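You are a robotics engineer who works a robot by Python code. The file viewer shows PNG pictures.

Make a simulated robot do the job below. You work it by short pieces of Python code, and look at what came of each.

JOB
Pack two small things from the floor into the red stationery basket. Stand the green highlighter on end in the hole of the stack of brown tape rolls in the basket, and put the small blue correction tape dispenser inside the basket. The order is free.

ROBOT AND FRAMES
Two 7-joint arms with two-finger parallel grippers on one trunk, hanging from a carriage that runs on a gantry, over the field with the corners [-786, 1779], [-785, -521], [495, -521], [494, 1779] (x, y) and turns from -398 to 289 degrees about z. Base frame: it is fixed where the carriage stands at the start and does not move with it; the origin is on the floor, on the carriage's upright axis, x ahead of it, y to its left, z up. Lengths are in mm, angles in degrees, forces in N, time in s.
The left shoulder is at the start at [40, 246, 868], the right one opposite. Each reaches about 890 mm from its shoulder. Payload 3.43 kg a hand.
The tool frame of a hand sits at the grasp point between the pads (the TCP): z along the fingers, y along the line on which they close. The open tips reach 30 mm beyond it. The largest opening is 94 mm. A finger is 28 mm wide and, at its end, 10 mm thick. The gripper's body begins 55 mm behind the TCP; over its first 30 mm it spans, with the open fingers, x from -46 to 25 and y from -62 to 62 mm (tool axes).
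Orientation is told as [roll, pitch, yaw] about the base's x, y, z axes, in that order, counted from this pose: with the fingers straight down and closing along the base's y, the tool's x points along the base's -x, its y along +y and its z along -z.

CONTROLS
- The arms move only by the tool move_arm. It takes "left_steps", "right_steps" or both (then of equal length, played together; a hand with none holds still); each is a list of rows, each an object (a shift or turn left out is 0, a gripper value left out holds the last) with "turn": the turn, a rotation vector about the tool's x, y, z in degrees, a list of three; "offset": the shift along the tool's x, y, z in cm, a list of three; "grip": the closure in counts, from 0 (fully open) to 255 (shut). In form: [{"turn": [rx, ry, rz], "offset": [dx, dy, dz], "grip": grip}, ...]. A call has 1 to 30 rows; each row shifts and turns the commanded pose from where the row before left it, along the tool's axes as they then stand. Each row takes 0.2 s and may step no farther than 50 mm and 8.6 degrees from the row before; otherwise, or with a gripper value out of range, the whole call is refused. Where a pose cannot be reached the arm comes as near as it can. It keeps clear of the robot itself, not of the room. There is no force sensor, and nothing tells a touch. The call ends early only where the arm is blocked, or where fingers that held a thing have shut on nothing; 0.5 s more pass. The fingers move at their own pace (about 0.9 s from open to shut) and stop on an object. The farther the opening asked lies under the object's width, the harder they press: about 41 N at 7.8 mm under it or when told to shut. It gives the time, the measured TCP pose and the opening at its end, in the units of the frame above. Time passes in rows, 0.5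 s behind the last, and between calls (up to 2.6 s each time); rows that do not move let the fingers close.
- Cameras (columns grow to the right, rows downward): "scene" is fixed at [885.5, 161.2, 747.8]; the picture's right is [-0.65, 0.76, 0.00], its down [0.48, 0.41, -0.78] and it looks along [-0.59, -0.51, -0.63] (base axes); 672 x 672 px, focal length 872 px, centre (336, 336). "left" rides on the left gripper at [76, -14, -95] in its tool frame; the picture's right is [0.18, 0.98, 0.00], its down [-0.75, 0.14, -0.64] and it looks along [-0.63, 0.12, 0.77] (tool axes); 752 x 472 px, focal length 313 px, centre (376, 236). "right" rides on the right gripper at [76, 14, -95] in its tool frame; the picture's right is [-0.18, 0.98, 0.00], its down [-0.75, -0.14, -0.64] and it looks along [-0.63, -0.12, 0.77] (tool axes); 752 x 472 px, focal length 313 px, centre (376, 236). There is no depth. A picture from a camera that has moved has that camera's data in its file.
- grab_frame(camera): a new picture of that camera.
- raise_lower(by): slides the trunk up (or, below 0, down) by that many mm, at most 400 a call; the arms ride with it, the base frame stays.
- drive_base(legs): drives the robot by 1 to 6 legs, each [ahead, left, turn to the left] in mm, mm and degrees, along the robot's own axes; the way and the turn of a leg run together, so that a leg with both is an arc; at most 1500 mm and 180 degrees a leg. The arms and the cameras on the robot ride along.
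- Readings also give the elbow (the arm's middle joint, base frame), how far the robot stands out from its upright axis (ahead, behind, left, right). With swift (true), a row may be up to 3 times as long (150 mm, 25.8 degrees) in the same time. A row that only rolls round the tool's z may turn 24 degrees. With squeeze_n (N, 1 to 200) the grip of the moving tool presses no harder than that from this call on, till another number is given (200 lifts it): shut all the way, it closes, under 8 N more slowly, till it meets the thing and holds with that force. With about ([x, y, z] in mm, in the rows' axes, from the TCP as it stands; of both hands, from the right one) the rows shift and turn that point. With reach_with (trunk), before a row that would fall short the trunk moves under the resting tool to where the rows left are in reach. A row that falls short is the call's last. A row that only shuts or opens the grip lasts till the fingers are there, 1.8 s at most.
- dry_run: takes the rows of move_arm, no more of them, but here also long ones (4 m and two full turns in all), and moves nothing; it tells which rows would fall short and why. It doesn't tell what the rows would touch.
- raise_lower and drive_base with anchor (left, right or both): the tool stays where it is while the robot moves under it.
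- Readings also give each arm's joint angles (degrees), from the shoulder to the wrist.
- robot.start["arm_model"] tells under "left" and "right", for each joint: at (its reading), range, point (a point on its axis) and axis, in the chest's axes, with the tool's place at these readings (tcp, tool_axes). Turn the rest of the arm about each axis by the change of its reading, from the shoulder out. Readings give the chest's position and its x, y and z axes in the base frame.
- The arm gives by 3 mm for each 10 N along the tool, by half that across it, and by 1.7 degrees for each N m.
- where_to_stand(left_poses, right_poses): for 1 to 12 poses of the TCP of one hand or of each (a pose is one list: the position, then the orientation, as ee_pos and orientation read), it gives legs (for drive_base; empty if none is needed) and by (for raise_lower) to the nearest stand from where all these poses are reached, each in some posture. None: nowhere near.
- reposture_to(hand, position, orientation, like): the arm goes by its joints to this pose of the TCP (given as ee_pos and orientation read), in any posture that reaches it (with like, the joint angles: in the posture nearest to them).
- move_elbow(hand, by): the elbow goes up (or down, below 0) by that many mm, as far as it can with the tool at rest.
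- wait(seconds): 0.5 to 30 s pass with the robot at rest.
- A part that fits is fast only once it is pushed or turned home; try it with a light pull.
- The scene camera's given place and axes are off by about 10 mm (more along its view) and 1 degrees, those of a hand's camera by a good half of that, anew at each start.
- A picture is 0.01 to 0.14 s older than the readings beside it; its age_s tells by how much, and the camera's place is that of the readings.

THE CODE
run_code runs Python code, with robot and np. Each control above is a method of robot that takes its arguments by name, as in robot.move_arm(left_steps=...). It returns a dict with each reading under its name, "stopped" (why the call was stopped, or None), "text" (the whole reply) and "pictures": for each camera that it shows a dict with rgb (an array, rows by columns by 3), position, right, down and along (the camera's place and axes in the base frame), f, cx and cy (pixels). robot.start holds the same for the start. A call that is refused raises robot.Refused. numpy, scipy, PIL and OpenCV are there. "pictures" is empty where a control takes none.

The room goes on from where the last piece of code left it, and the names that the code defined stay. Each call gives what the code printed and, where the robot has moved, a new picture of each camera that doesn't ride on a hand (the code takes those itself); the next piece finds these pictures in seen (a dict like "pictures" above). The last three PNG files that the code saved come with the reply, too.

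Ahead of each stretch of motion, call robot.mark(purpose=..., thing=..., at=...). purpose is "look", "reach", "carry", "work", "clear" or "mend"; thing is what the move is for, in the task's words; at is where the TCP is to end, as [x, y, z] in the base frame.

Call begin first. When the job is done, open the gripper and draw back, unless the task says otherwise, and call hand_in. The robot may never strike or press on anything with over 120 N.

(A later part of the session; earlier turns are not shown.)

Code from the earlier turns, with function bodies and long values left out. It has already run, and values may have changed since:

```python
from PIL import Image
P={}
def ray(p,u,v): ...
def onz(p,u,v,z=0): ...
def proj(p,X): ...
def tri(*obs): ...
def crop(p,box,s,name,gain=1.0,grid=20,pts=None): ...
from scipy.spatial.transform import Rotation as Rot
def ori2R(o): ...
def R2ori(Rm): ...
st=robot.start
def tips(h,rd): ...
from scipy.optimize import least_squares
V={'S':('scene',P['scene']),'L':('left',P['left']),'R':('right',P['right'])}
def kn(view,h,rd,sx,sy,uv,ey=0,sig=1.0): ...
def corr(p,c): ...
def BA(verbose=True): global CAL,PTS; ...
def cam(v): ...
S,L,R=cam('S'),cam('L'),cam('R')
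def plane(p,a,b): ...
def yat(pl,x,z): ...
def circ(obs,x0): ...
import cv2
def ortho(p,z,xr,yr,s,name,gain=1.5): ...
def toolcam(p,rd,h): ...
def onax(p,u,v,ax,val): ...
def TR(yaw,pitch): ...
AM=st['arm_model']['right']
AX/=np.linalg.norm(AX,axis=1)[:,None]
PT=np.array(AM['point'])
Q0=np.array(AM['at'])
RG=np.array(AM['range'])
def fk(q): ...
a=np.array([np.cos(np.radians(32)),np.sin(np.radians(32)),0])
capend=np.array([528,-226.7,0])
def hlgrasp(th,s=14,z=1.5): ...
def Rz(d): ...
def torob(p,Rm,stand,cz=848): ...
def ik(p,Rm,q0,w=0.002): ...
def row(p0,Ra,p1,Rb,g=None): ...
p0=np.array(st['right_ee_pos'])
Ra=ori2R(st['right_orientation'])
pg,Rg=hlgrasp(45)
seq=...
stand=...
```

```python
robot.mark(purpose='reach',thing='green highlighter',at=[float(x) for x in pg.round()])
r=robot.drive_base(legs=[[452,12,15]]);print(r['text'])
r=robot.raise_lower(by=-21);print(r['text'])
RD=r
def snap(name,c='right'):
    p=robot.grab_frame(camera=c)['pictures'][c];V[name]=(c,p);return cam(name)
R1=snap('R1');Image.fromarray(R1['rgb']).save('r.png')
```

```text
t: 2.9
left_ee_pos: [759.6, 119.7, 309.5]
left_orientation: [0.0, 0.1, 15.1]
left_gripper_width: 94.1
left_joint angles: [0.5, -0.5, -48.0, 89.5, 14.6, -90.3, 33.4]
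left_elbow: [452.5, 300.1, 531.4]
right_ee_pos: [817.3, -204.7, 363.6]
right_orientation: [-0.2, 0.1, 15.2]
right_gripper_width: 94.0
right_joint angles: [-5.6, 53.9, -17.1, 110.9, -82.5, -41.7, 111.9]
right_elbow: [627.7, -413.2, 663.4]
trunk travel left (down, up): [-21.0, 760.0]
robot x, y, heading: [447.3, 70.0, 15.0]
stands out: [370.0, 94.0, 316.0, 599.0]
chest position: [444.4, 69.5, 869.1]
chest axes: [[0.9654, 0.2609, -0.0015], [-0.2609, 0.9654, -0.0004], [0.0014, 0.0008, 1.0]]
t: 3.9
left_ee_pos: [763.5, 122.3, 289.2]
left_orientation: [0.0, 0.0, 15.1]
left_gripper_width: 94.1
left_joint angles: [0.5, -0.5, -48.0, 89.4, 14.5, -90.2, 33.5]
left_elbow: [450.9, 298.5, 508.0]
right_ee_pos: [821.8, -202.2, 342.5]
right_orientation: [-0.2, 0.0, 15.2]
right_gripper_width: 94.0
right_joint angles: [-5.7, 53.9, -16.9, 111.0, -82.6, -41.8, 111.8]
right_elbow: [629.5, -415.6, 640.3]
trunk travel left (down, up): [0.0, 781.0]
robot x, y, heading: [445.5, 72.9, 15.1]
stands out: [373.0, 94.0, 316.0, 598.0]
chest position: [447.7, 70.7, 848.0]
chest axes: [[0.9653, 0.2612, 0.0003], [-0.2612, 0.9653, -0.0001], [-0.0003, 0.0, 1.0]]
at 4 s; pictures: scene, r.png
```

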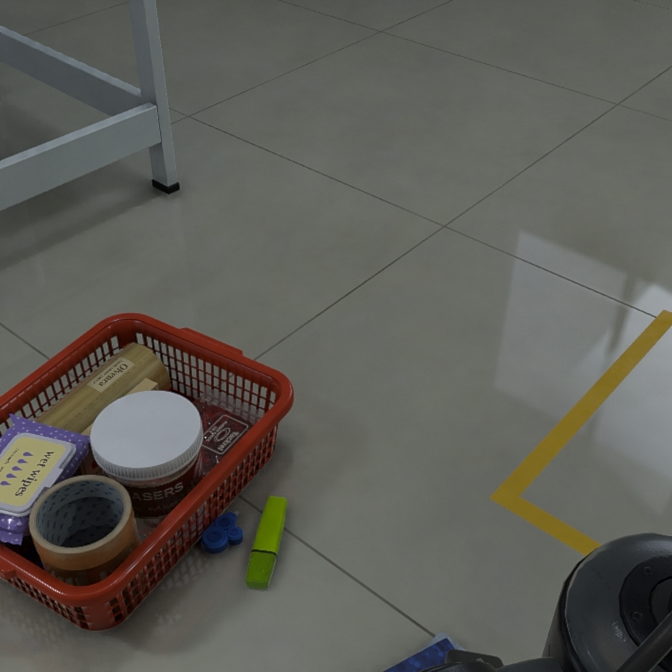

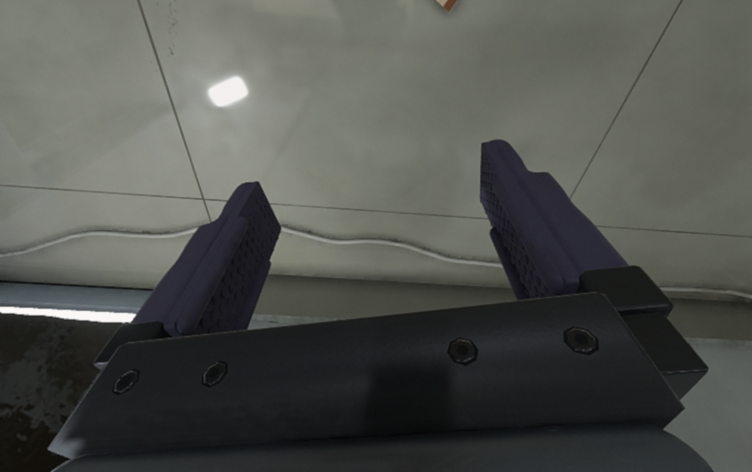

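```python
from scipy.interpolate import PchipInterpolator,CubicSpline
BT=np.array([np.cos(np.radians(9)),np.sin(np.radians(9)),0]);BN=np.array([-BT[1],BT[0],0]);BO=np.array([500,-321,0.])
def W(t,n,z): return BO+BT*t+BN*n+[0,0,z]
def toW(X): X=np.array(X)-BO;return np.stack([X@BT,X@BN,X[...,2]],-1)
def boxpts(lo,hi,d=4):
    g=[np.linspace(l,h,max(2,int((h-l)/d)+1)) for l,h in zip(lo,hi)]
    G=np.stack(np.meshgrid(*g),-1).reshape(-1,3);m=(np.isclose(G,lo)|np.isclose(G,hi)).any(1);return G[m]
CB=np.array([[-.18,.98,0],[-.75,-.14,-.64],[-.63,-.12,.77]])
FIX={'rail':boxpts([-23,-47,-75],[23,47,-54.5]),'body':boxpts([-25,-50,-106],[25,50,-75]),'bump':boxpts([-46,-16,-101],[-25,16,-60]),
     'wrist':boxpts([-40,-40,-230],[40,40,-106],8),'cam':boxpts([-32,-22,-26],[32,22,5])@CB+[76,14,-95]}
def gpts(w):
    d=dict(FIX);f=np.vstack([boxpts([-14,w/2,2],[14,w/2+10,30],2),boxpts([-14,w/2,-65],[14,w/2+15.5,2],2.5)])
    d['fing']=np.vstack([f,f*[1,-1,1]]);return d
def sd2(a,b): return np.hypot(np.maximum(a,0),np.maximum(b,0))+np.minimum(np.maximum(a,b),0)
def sdbox(Q,lo,hi):
    q=np.maximum(np.array(lo)-Q,Q-np.array(hi));return np.linalg.norm(np.maximum(q,0),axis=1)+np.minimum(q.max(1),0)
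TC=np.array([629.4,-338.3]);TZ=122.5
def env(X):
    Q=toW(X);z=X[:,2];o={}
    e=sd2(abs(Q[:,0]-13)-(172.5-40),abs(Q[:,1]+110)-(133-40))-40
    o['rim']=sd2(abs(e+7)-7,abs(z-88.5)-8.5)
    o['wall']=sd2(abs(e+24-z*0.135)-1.2,z-90)
    o['jar']=sd2(np.hypot(X[:,0]-529.8,X[:,1]+364.4)-52.5,z-137)
    o['tape']=sd2(abs(np.hypot(*(X[:,:2]-TC).T)-41.2)-3.4,z-TZ)
    o['box']=sdbox(Q,[-72,-140,0],[55,-112,86]);o['case']=sdbox(Q,[-140,-225,0],[90,-135,70])
    o['wipes']=sdbox(Q,[25,-195,60],[185,-85,122]);o['bag']=sdbox(Q,[-138,-112,0],[-28,-8,35])
    o['books']=sdbox(X,[450,-85,0],[660,110,46]);o['floor']=z
    return o
def clear(p,Rm,w,extra=None):
    out={};G=gpts(w)
    if extra is not None:G['load']=extra
    for k,g in G.items():
        for e,d in env(g@Rm.T+p).items(): out[k+'-'+e]=d.min()
    return out
def show(o,lim=25): return {k:round(float(v),1) for k,v in sorted(o.items(),key=lambda x:x[1]) if v<lim}
def pclear(poses,w,extra=None,lim=25):
    cs=[clear(p,Rm,w,extra) for p,Rm in poses];return show({k:min(c[k] for c in cs) for k in cs[0]},lim)
def cur(): return np.array(RD['right_ee_pos']),ori2R(RD['right_orientation'])
def path(wps,vmax=42,wmax=7.5,start=None):
    wps=[start or cur()]+list(wps)
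    Y=np.array([np.concatenate([p,R2ori(Rm)]) for p,Rm in wps])
    d=[max(np.linalg.norm(b[0]-a[0])/vmax,np.degrees(Rot.from_matrix(a[1].T@b[1]).magnitude())/wmax,1e-3) for a,b in zip(wps,wps[1:])]
    s=np.concatenate([[0],np.cumsum(d)]);f=PchipInterpolator(s,Y)
    for n in range(max(2,int(s[-1])),80):
        k=np.arange(n)+.5;v=np.minimum(1,np.minimum(k/2,(n-k)/2.5));u=np.cumsum(v)/v.sum()*s[-1]
        ps=[wps[0]]+[(y[:3],ori2R(y[3:])) for y in f(u)]
        if all(np.linalg.norm(b[0]-a[0])<=vmax*1.1 and np.degrees(Rot.from_matrix(a[1].T@b[1]).magnitude())<=wmax*1.1 for a,b in zip(ps,ps[1:])):return ps
def mkrows(ps,g=None): return [row(*a,*b,g) for a,b in zip(ps,ps[1:])]
def cnt(w): return int(round(255*(1-w/94)))
def go(rows,**k):
    global RD
    RD=robot.move_arm(right_steps=rows,**k)
    print({x:RD[x] for x in('stopped','t','right_ee_pos','right_orientation','right_gripper_width','right_joint angles','right_elbow','chest position')})
pg,Rg=hlgrasp(45,14,1.8)
pre=pg-Rg[:,2]*30+[0,0,22]
ps=path([(pre+a*45+[0,0,70],TR(30,38)),(pre,Rg)]);print(len(ps),pclear(ps,94),pclear(path([(pg,Rg)],start=(pre,Rg)),46))
print(robot.dry_run(right_steps=mkrows(ps+[(pg,Rg)],cnt(46)))['text'])
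```

```text
13 {'fing-rim': 11.2, 'fing-wall': 22.6} {'fing-floor': 1.4}
every row is in reach
at 4 s; pictures: scene
```

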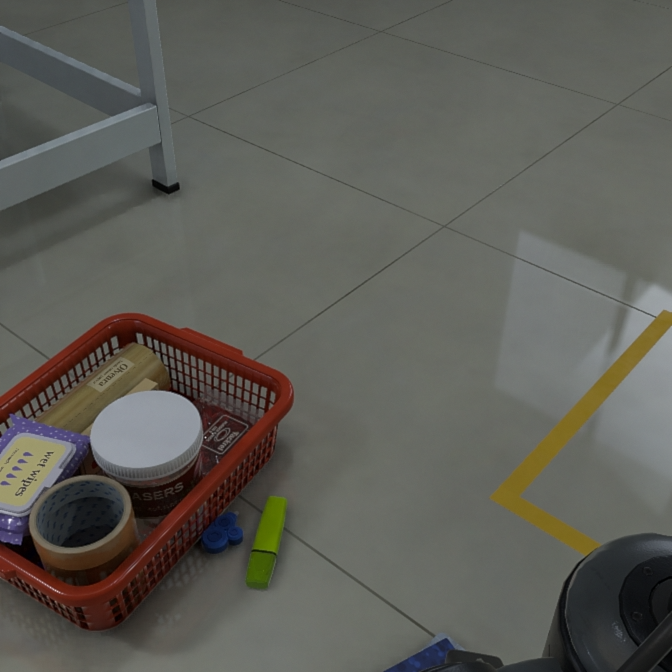

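```python
go(mkrows(ps,cnt(46)))
print(pre)
RD2=RD
R2=snap('R2');S2=snap('S2','scene');crop(R2,(0,0,752,472),2,'r.png',1.3,40,pts=[PTS[k] for k in('hl_end','hl_band','d_small','d_big','d_mid')]+[capend+[0,0,11]])
```

```text
{'stopped': None, 't': 7.4, 'right_ee_pos': [540.1, -214.9, 75.5], 'right_orientation': [0.4, 45.1, 32.4], 'right_gripper_width': 46.2, 'right_joint angles': [12.7, 19.7, -80.7, 36.5, -64.8, -27.0, 88.9], 'right_elbow': [646.9, -217.2, 525.4], 'chest position': [446.4, 70.6, 847.3]}
[ 544.01154267 -216.69487771   75.77234842]
at 7 s; pictures: scene, r.png
```

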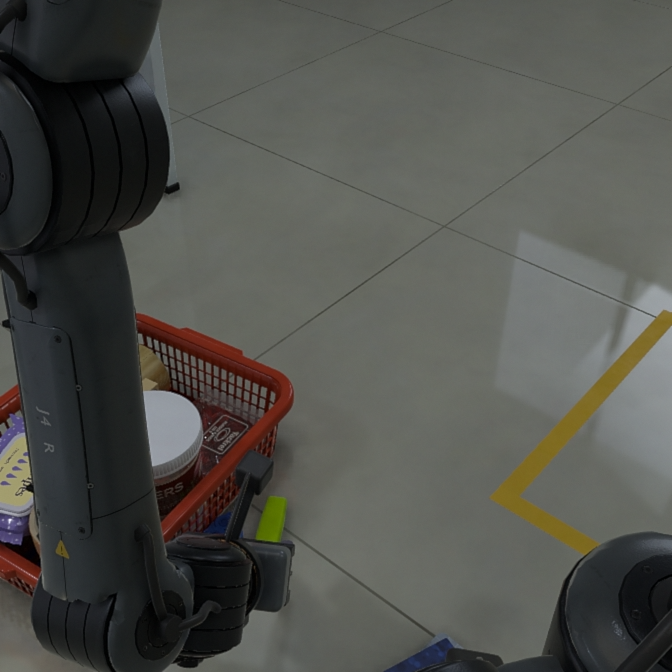

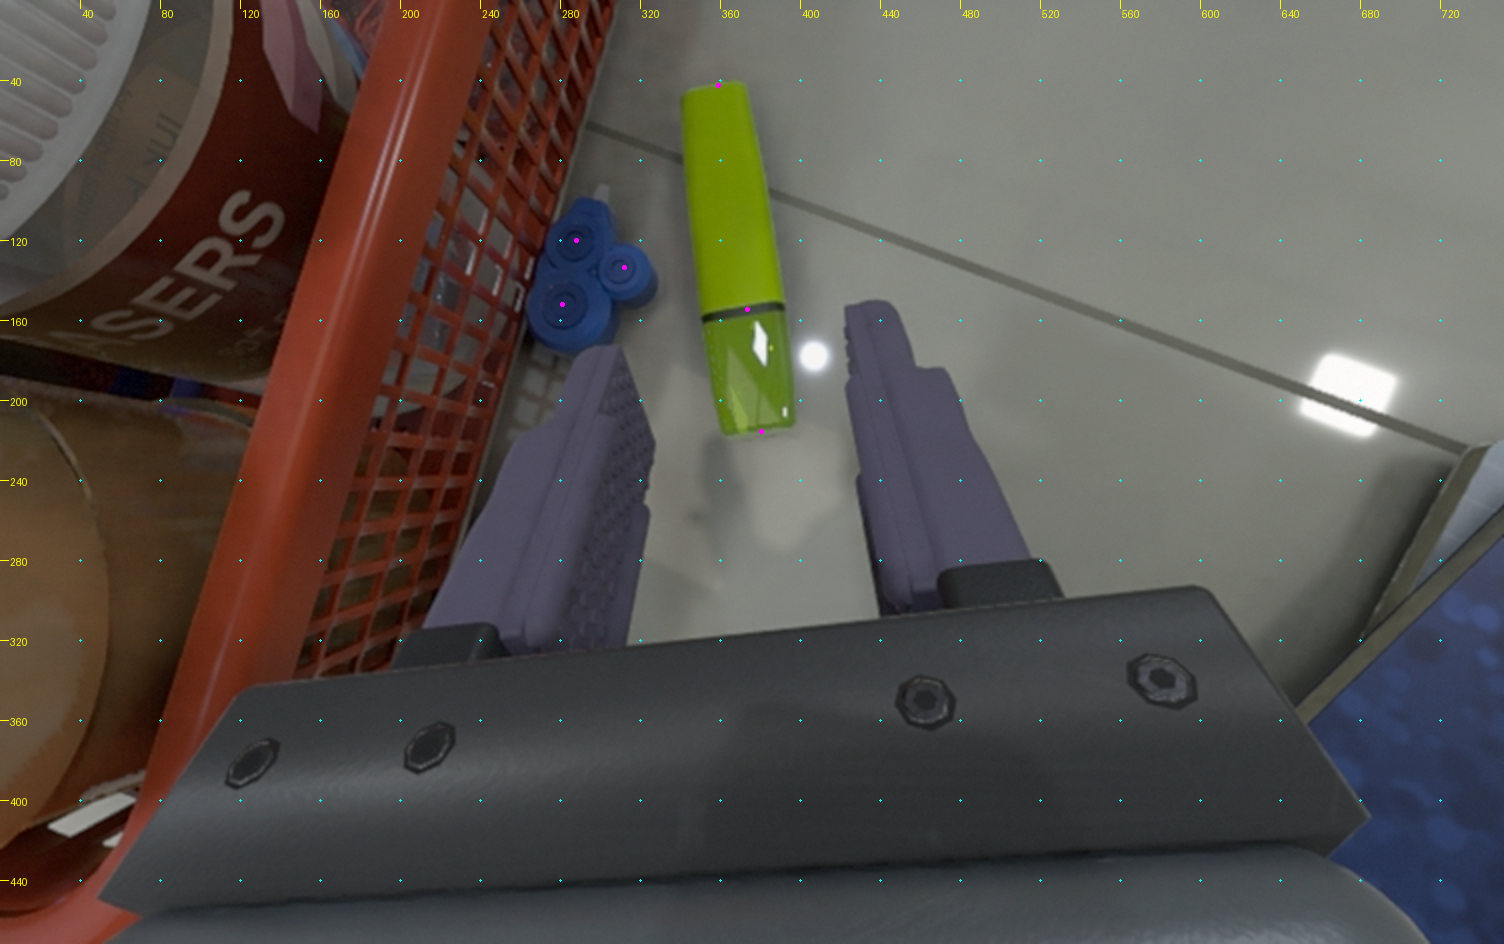

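```python
r=robot.grab_frame(camera='right');print(r['text']);print(r['pictures']['right']['position'],V['R2'][1]['position'])
p_,R_=cur();print(p_+R_@[76,14,-95])
print('start mount',toolcam(P['right'],st,'right')['position'],'now',toolcam(V['R2'][1],RD,'right')['position'])
ortho(R2,11,(410,570),(-340,-190),8,'o1.png')
crop(R2,(240,20,460,240),6,'r.png',1.5,10)
```

```text
taken
[ 543.8 -196.4  196.4] [ 543.8 -196.4  196.4]
[ 544.5327851  -196.29153798  196.45898295]
start mount [ 76.5         16.23521602 -94.42847961] now [ 76.43597351  14.2974234  -94.47685239]
at 7 s; pictures: o1.png, r.png
```

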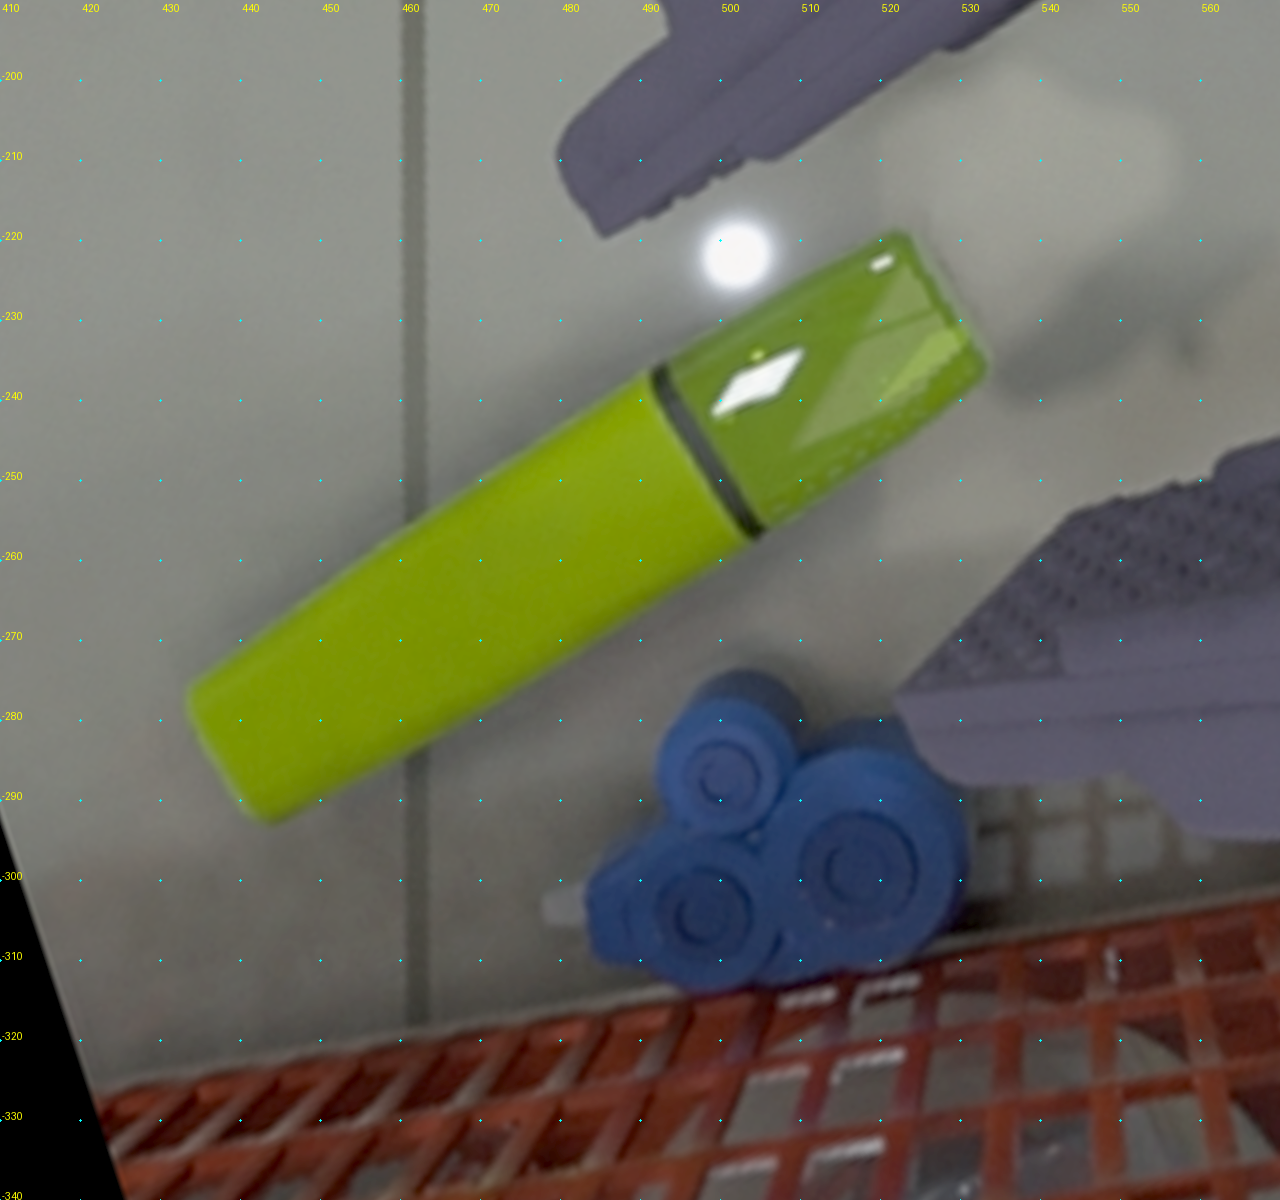

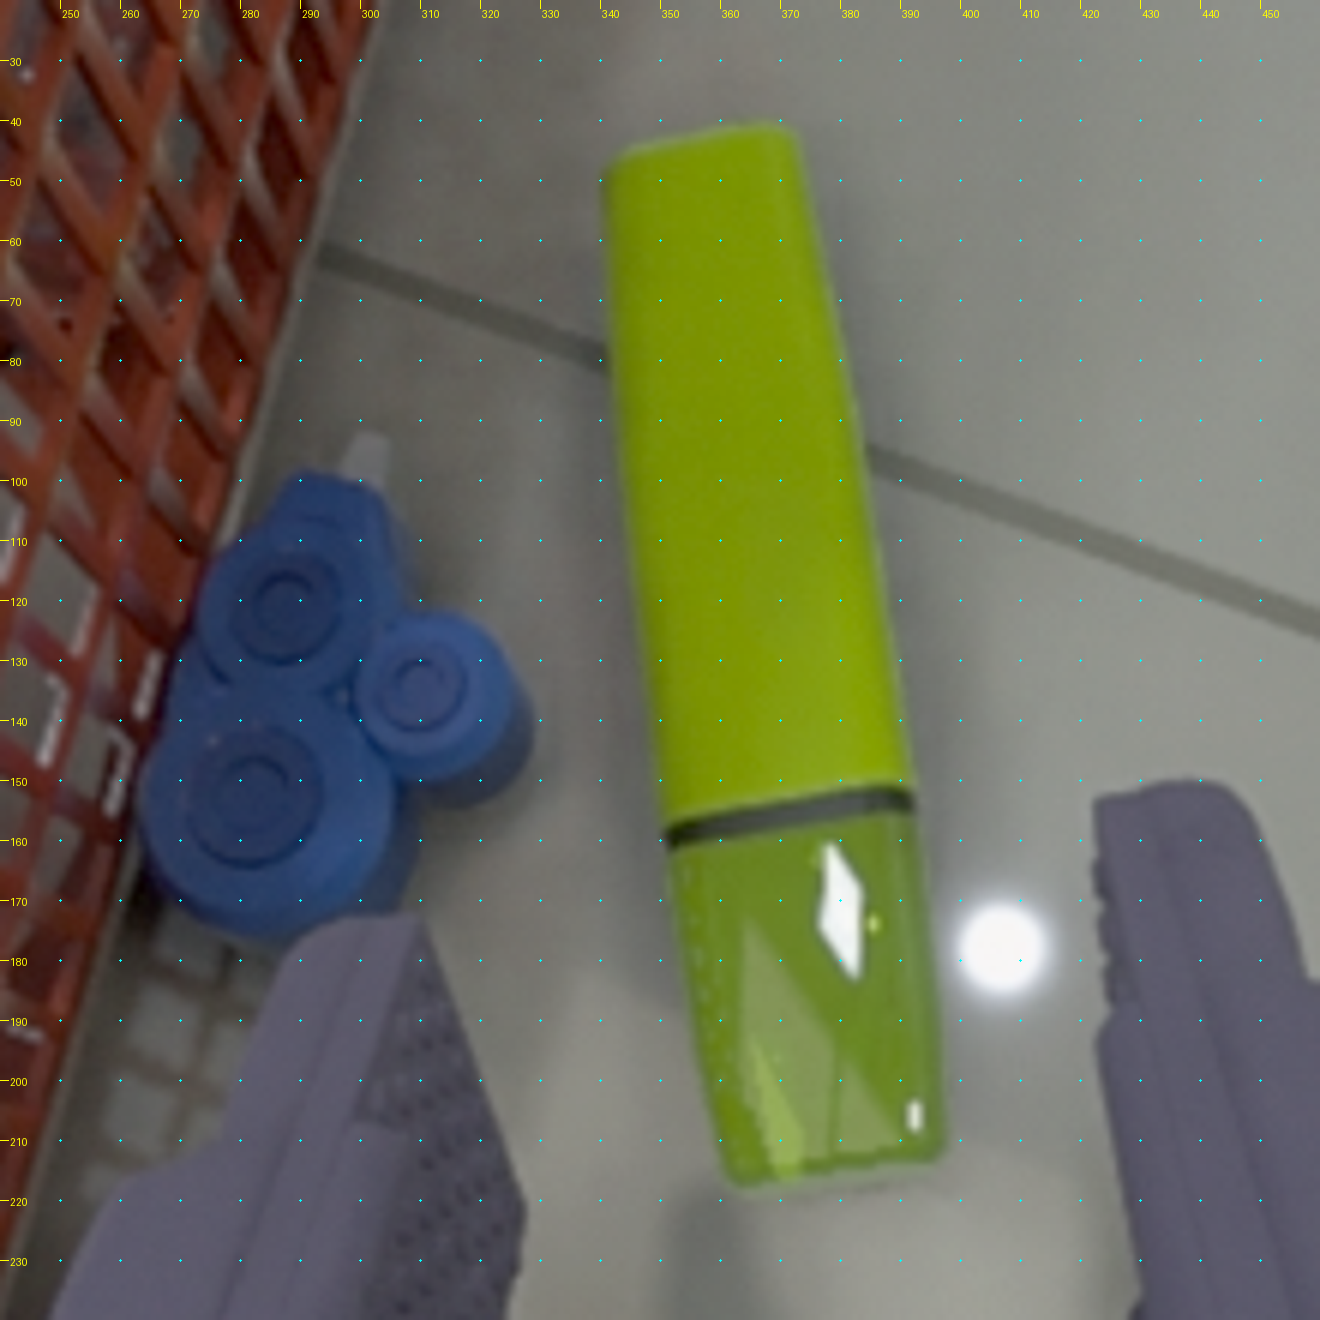

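```python
capend=np.array([528.4,-227.6,0])
pg,Rg=hlgrasp(45,12.5,2.0)
ps=path([(pg,Rg)],vmax=16)
go(mkrows(ps));print(pg)
p_,R_=cur();low=min((p_+R_@[-13.5,y,30])[2] for y in(-23,23));print('low',low)
if RD['stopped'] is None and low<3.3:
    go([{'grip':255}],squeeze_n=30)
RD3=RD
R3=snap('R3');crop(R3,(0,0,752,472),2,'r.png',1.3,40)
```

```text
{'stopped': None, 't': 8.9, 'right_ee_pos': [529.1, -229.1, 32.7], 'right_orientation': [-0.3, 45.0, 31.5], 'right_gripper_width': 46.2, 'right_joint angles': [8.4, 7.5, -46.4, 6.5, -40.8, -43.5, 44.1], 'right_elbow': [620.1, -157.7, 513.5], 'chest position': [446.3, 70.8, 847.4]}
[ 527.69379803 -228.04128397   32.75914498]
low 1.8559909365105511
{'stopped': None, 't': 10.7, 'right_ee_pos': [528.5, -228.0, 31.9], 'right_orientation': [-0.3, 44.9, 31.6], 'right_gripper_width': 25.1, 'right_joint angles': [8.1, 7.4, -44.8, 6.6, -39.6, -44.4, 42.4], 'right_elbow': [623.7, -161.2, 515.8], 'chest position': [446.4, 70.7, 847.4]}
at 11 s; pictures: scene, r.png
```

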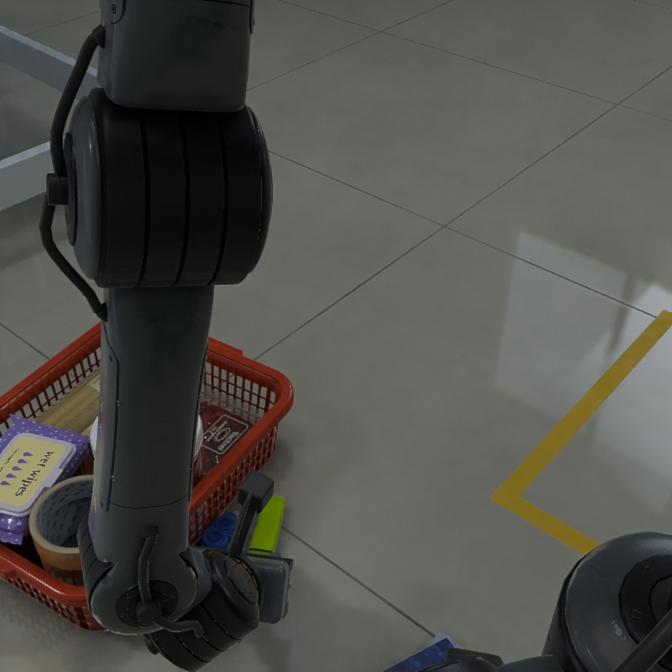

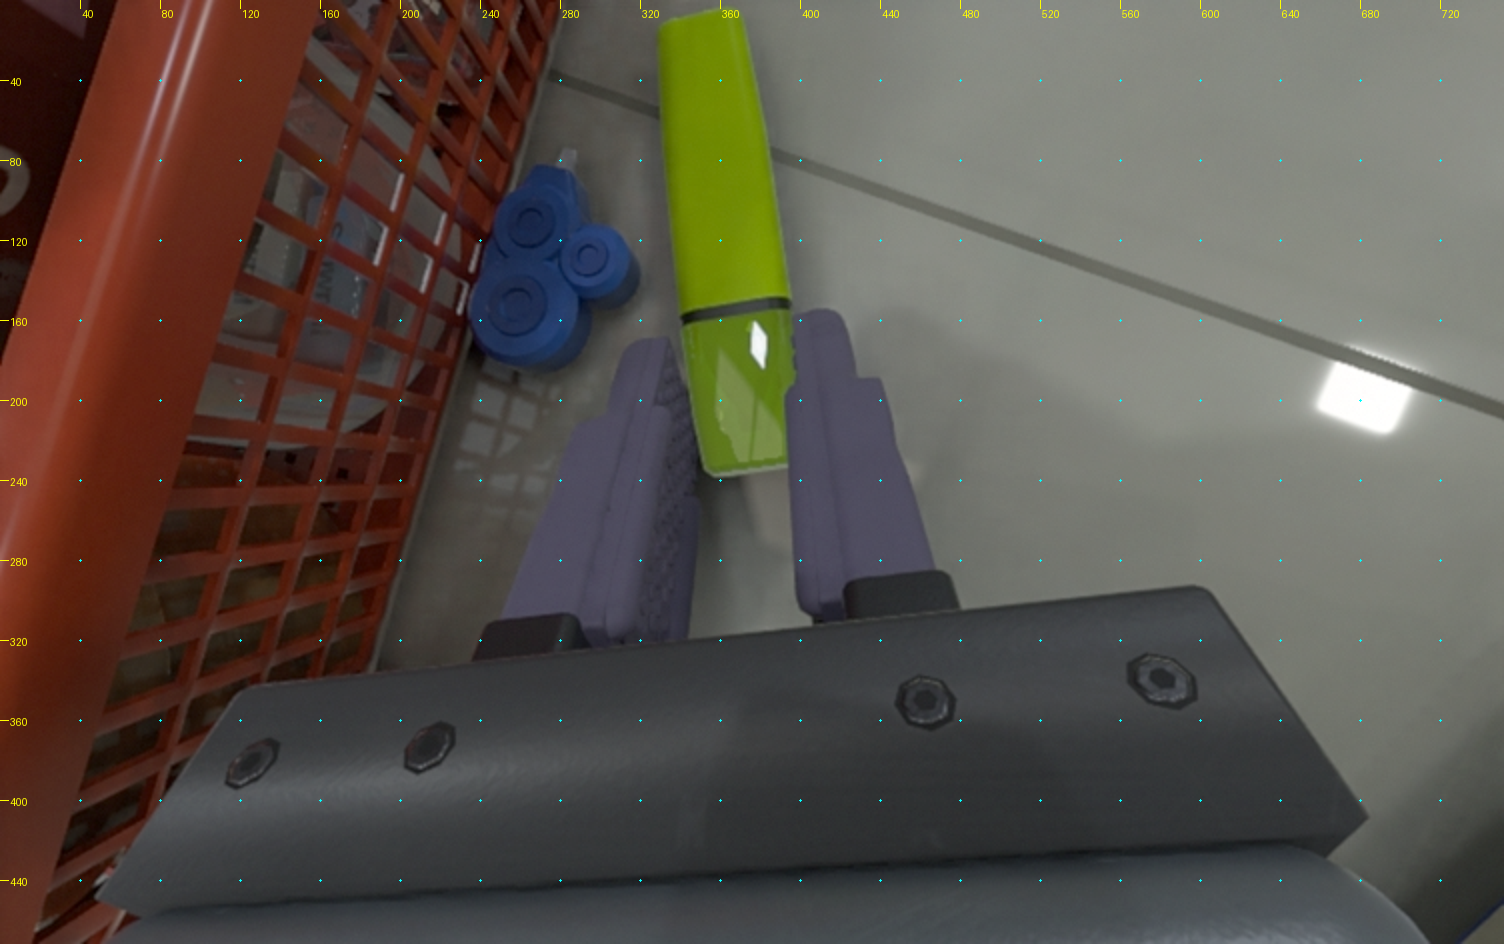

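```python
p3,Rm3=cur()
e1=onz(R3,349.5,7.5,10.5);e2=onz(R3,375.5,236,10.5);print(e1,e2)
ax=(e2-e1)/np.linalg.norm(e2-e1);Lh=np.linalg.norm(e2-e1);print(Lh,np.degrees(np.arctan2(ax[1],ax[0])))
HB=np.array([ax,np.cross([0,0,1],ax),[0,0,1]])
HLw=boxpts([0,-12.5,0],[Lh,12.5,12],3)@HB+[e1[0],e1[1],0]
HL=(HLw-p3)@Rm3
butt_t=Rm3.T@(np.array([e1[0],e1[1],6])-p3);cap_t=Rm3.T@(np.array([e2[0],e2[1],6])-p3);print(butt_t,cap_t)
def hlpose(yaw,al,u,zb):
    Rm=TR(yaw,-al);ud=Rz(yaw)@[1,0,0];c=np.array([*TC,0])+ud*u
    p=c-Rm@cap_t+Rm[:,1]*cap_t[1];p[2]=zb-(Rm@butt_t)[2];return p,Rm
for al in(45,40,37,33,30,25):
    best=None
    for zb in np.arange(3,40,1.5):
        for u in np.arange(8,30,1.5):
            p,Rm=hlpose(-70,al,u,zb)
            c=min(env(np.vstack([gpts(32)['fing'],HL])@Rm.T+p)['tape'])
            if c>2.5 and (best is None or c>best[2]):best=(zb,u,c)
        if best:break
    p,Rm=hlpose(-70,al,best[1],best[0]);print(al,np.round(best,1),'butt u',((p+Rm@butt_t)[:2]-TC)@(Rz(-70)@[1,0,0])[:2],show(clear(p,Rm,32,HL),30))
```

```text
[ 438.09062113 -286.53606729   10.5       ] [ 530.03866215 -230.92574523   10.5       ]
107.45673625637797 31.16561577226275
[57.9892523  -1.98944947 94.36326441] [-18.12444733  -3.20124663  18.52009436]
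45 [27.  18.5  2.7] butt u 18.30870669581085 {'fing-tape': 2.7, 'load-tape': 8.8, 'fing-jar': 18.5, 'fing-wipes': 19.5, 'load-wipes': 20.6, 'fing-rim': 21.2, 'load-wall': 23.9, 'fing-wall': 26.7, 'load-floor': 26.8}
40 [25.5 18.5  2.9] butt u 8.944573337091716 {'fing-tape': 2.9, 'load-tape': 9.5, 'fing-jar': 18.5, 'fing-wipes': 20.4, 'load-wipes': 21.5, 'fing-rim': 21.5, 'load-floor': 24.8, 'load-wall': 25.4, 'fing-wall': 26.8}
37 [22.5 20.   2.7] butt u 4.856455810408589 {'fing-tape': 2.7, 'load-tape': 8.2, 'fing-jar': 18.5, 'fing-wipes': 19.5, 'load-wipes': 19.8, 'fing-rim': 20.8, 'load-floor': 21.5, 'fing-wall': 25.2, 'load-wall': 25.7}
33 [22.5 20.   2.9] butt u -2.52716875209904 {'fing-tape': 2.9, 'load-tape': 8.1, 'fing-jar': 18.5, 'load-wipes': 19.7, 'fing-wipes': 20.3, 'load-floor': 21.1, 'fing-rim': 21.1, 'fing-wall': 25.6, 'load-wall': 27.1}
30 [18.  21.5  2.5] butt u -6.494812434024204 {'fing-tape': 2.5, 'load-tape': 6.3, 'load-floor': 16.3, 'load-wipes': 17.9, 'fing-jar': 18.5, 'fing-wipes': 19.5, 'fing-rim': 19.5, 'fing-wall': 23.4, 'load-wall': 23.7}
25 [18.  21.5  2.6] butt u -15.42972998669729 {'fing-tape': 2.6, 'load-tape': 6.5, 'load-wall': 15.2, 'load-floor': 15.8, 'load-wipes': 18.0, 'fing-jar': 18.5, 'fing-rim': 19.0, 'fing-wipes': 20.5, 'fing-wall': 23.5}
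at 11 s; pictures: none, as the robot has not moved
```

```python
HL[:,1]-=HL[:,1].mean();butt_t[1]=0;cap_t[1]=0
pp_,Rp=hlpose(-72,38,20,20)
hov=np.array([*TC,140])+Rz(-72)@[6,0,0]-Rp@butt_t
print(pp_,hov)
ps=path([(p3+[3,6,55],TR(30,43)),(np.array([565,-222,175]),TR(-5,12)),(np.array([603,-268,250]),TR(-50,-24)),(hov,Rp)])
print(len(ps),pclear(ps[2:],25,HL))
print([round((p+Rm@butt_t)[2]) for p,Rm in ps])
print(robot.dry_run(right_steps=mkrows(ps))['text'])
```

```text
[ 627.64343368 -332.89384475  130.06101572] [ 627.42239254 -332.21355007  250.06101572]
24 {'load-tape': 15.3, 'load-rim': 23.6}
[6, 16, 45, 66, 77, 84, 87, 89, 90, 93, 98, 104, 111, 118, 126, 132, 137, 140, 140, 139, 139, 140, 140, 140]
every row is in reach
at 11 s; pictures: scene
```

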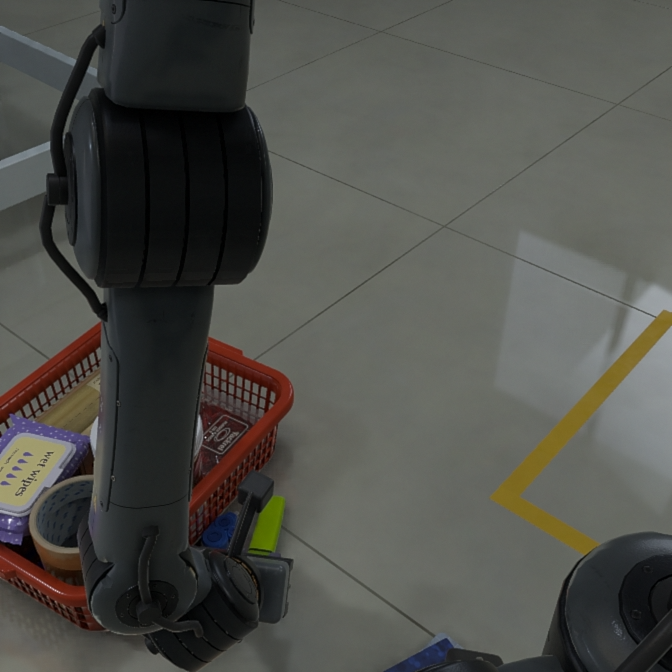

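```python
hov=hov+[0,0,4]
ps=path([(p3+[3,8,55],TR(30,43)),(np.array([565,-215,188]),TR(-5,12)),(np.array([603,-262,256]),TR(-50,-24)),(hov,Rp)])
print(len(ps),pclear(ps[2:],25,HL))
d=robot.dry_run(right_steps=mkrows(ps))['text'];print(d)
if 'every row' in d:
    robot.mark(purpose='carry',thing='green highlighter',at=[float(x) for x in pp_.round()])
    go(mkrows(ps));print(hov)
RD4=RD
R4=snap('R4')
ring=[[TC[0]+37.7*np.cos(t),TC[1]+37.7*np.sin(t),TZ] for t in np.linspace(0,6.28,36)]
p_,R_=cur()
crop(R4,(0,0,752,472),2,'r.png',1.3,40,pts=ring+[p_+R_@butt_t,p_+R_@cap_t])
```

```text
24 {'load-tape': 20.9}
every row is in reach
{'stopped': 'stopped in row 5 (right hand): the held thing left the tool; the commanded pose is now the measured one', 't': 12.4, 'right_ee_pos': [540.0, -217.1, 131.4], 'right_orientation': [-0.1, 35.9, 22.5], 'right_gripper_width': 0.0, 'right_joint angles': [-5.9, 36.5, -51.2, 71.4, -67.6, -43.6, 94.5], 'right_elbow': [585.5, -335.1, 560.4], 'chest position': [446.6, 70.8, 847.1]}
[ 627.42239254 -332.21355007  254.06101572]
at 12 s; pictures: scene, r.png
```

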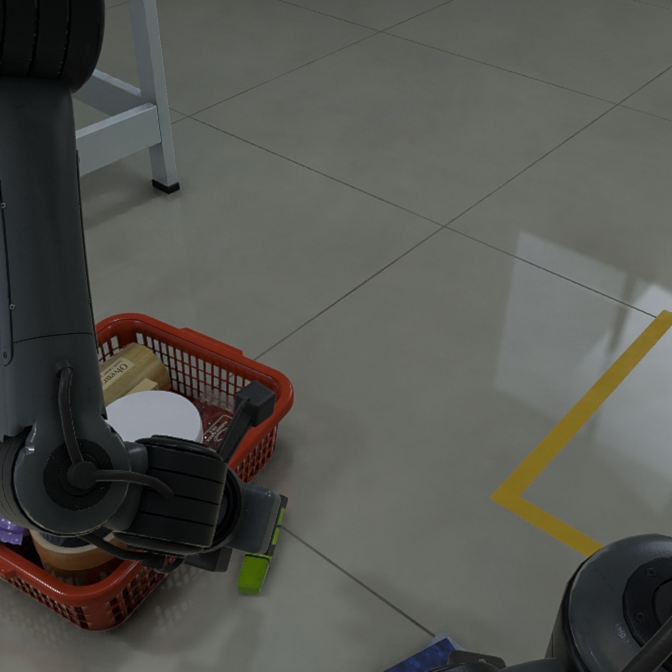

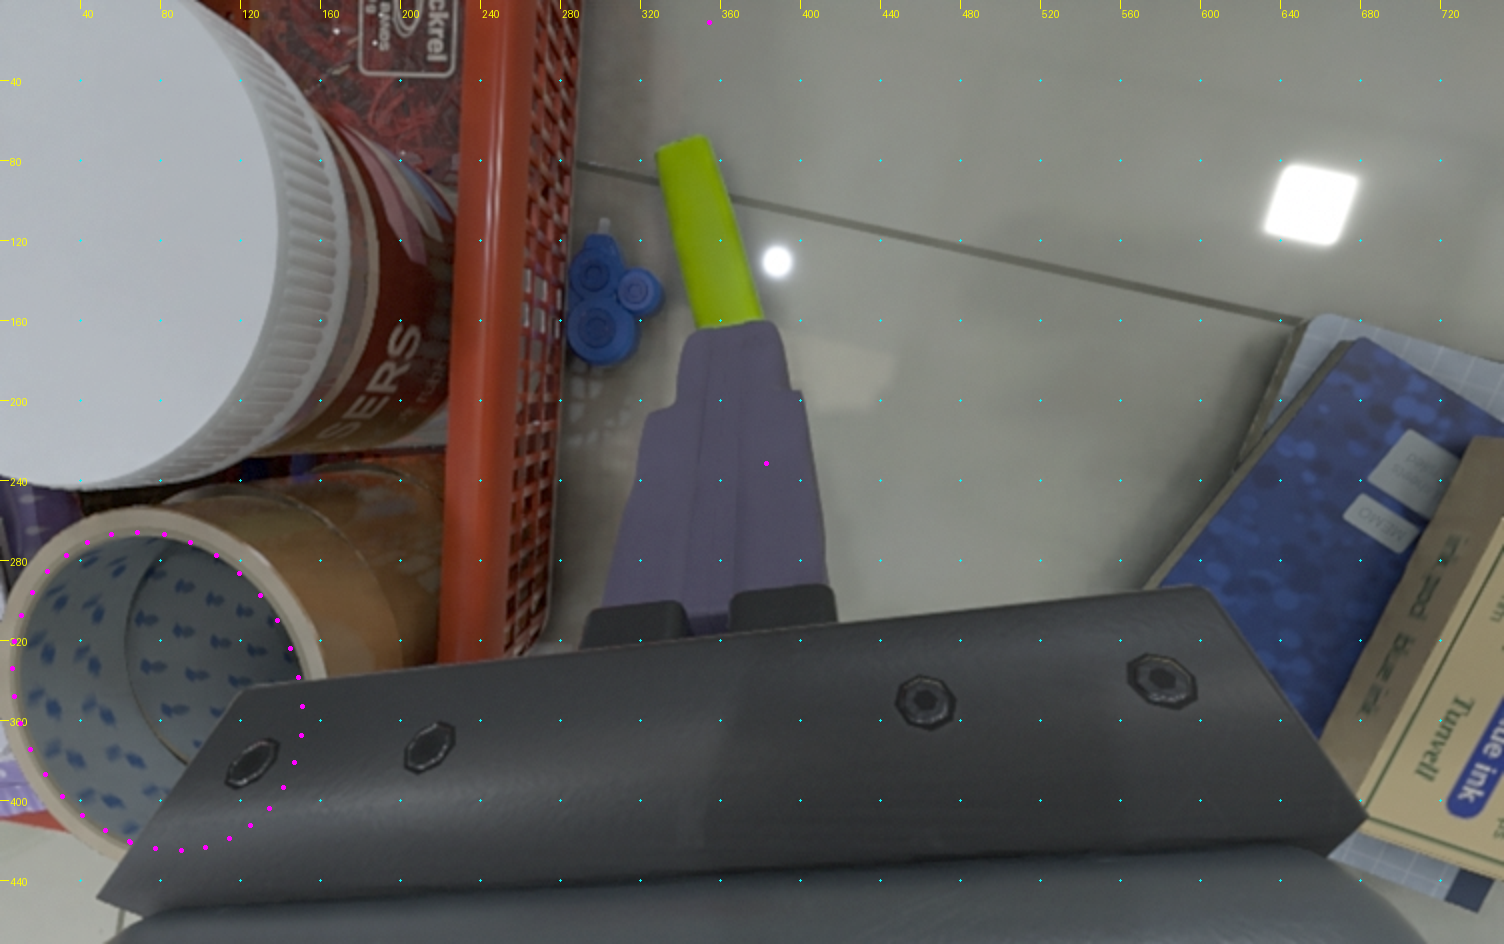

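```python
S4=snap('S4','scene')
def profile(p,z,o,axv):
    nv=np.cross([0,0,1],axv);out=[]
    for s in np.arange(2,108,5):
        ws=np.arange(-20,20,.1);X=o-axv*s+nv*ws[:,None];X[:,2]=z
        uv=np.array([proj(p,x) for x in X])-.5
        c=cv2.remap(p['rgb'].astype('f'),uv[:,0][None].astype('f'),uv[:,1][None].astype('f'),cv2.INTER_LINEAR)[0]
        g=c[:,1]-c[:,2];m=g>0.45*np.percentile(g,70)
        if g.max()>40:out.append((int(s),round(ws[m].max()-ws[m].min(),1),round((ws[m].max()+ws[m].min())/2,1)))
    return [tuple(map(float,x)) for x in out]
print(profile(R2,6.5,capend,a))
ortho(R4,11,(410,570),(-340,-190),6,None).save('o1.png')
im=Image.new('RGB',(1920,900));im.paste(ortho(R4,11,(410,570),(-340,-190),6,None),(0,0));im.paste(ortho(S4,11,(410,570),(-340,-190),6,None),(960,0));im.save('o1.png')
crop(R3,(290,130,450,280),8,'r.png',1.6,10)
crop(S,(238,540,288,596),22,'s.png',1.6,5)
```

```text
[(2.0, 22.2, -0.3), (7.0, 23.4, -0.4), (12.0, 24.3, -0.4), (17.0, 24.8, -0.6), (22.0, 24.9, -0.6), (27.0, 25.3, -0.6), (32.0, 25.4, -0.7), (42.0, 25.4, -0.5), (47.0, 25.0, -0.5), (52.0, 25.0, -0.5), (57.0, 25.0, -0.6), (62.0, 24.9, -0.6), (67.0, 24.8, -0.8), (72.0, 24.7, -0.7), (77.0, 24.5, -0.8), (82.0, 24.1, -0.8), (87.0, 23.6, -0.9), (92.0, 23.0, -1.0), (97.0, 22.2, -1.0), (102.0, 21.5, -1.0), (107.0, 20.8, -1.0)]
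at 12 s; pictures: o1.png, r.png, s.png
```

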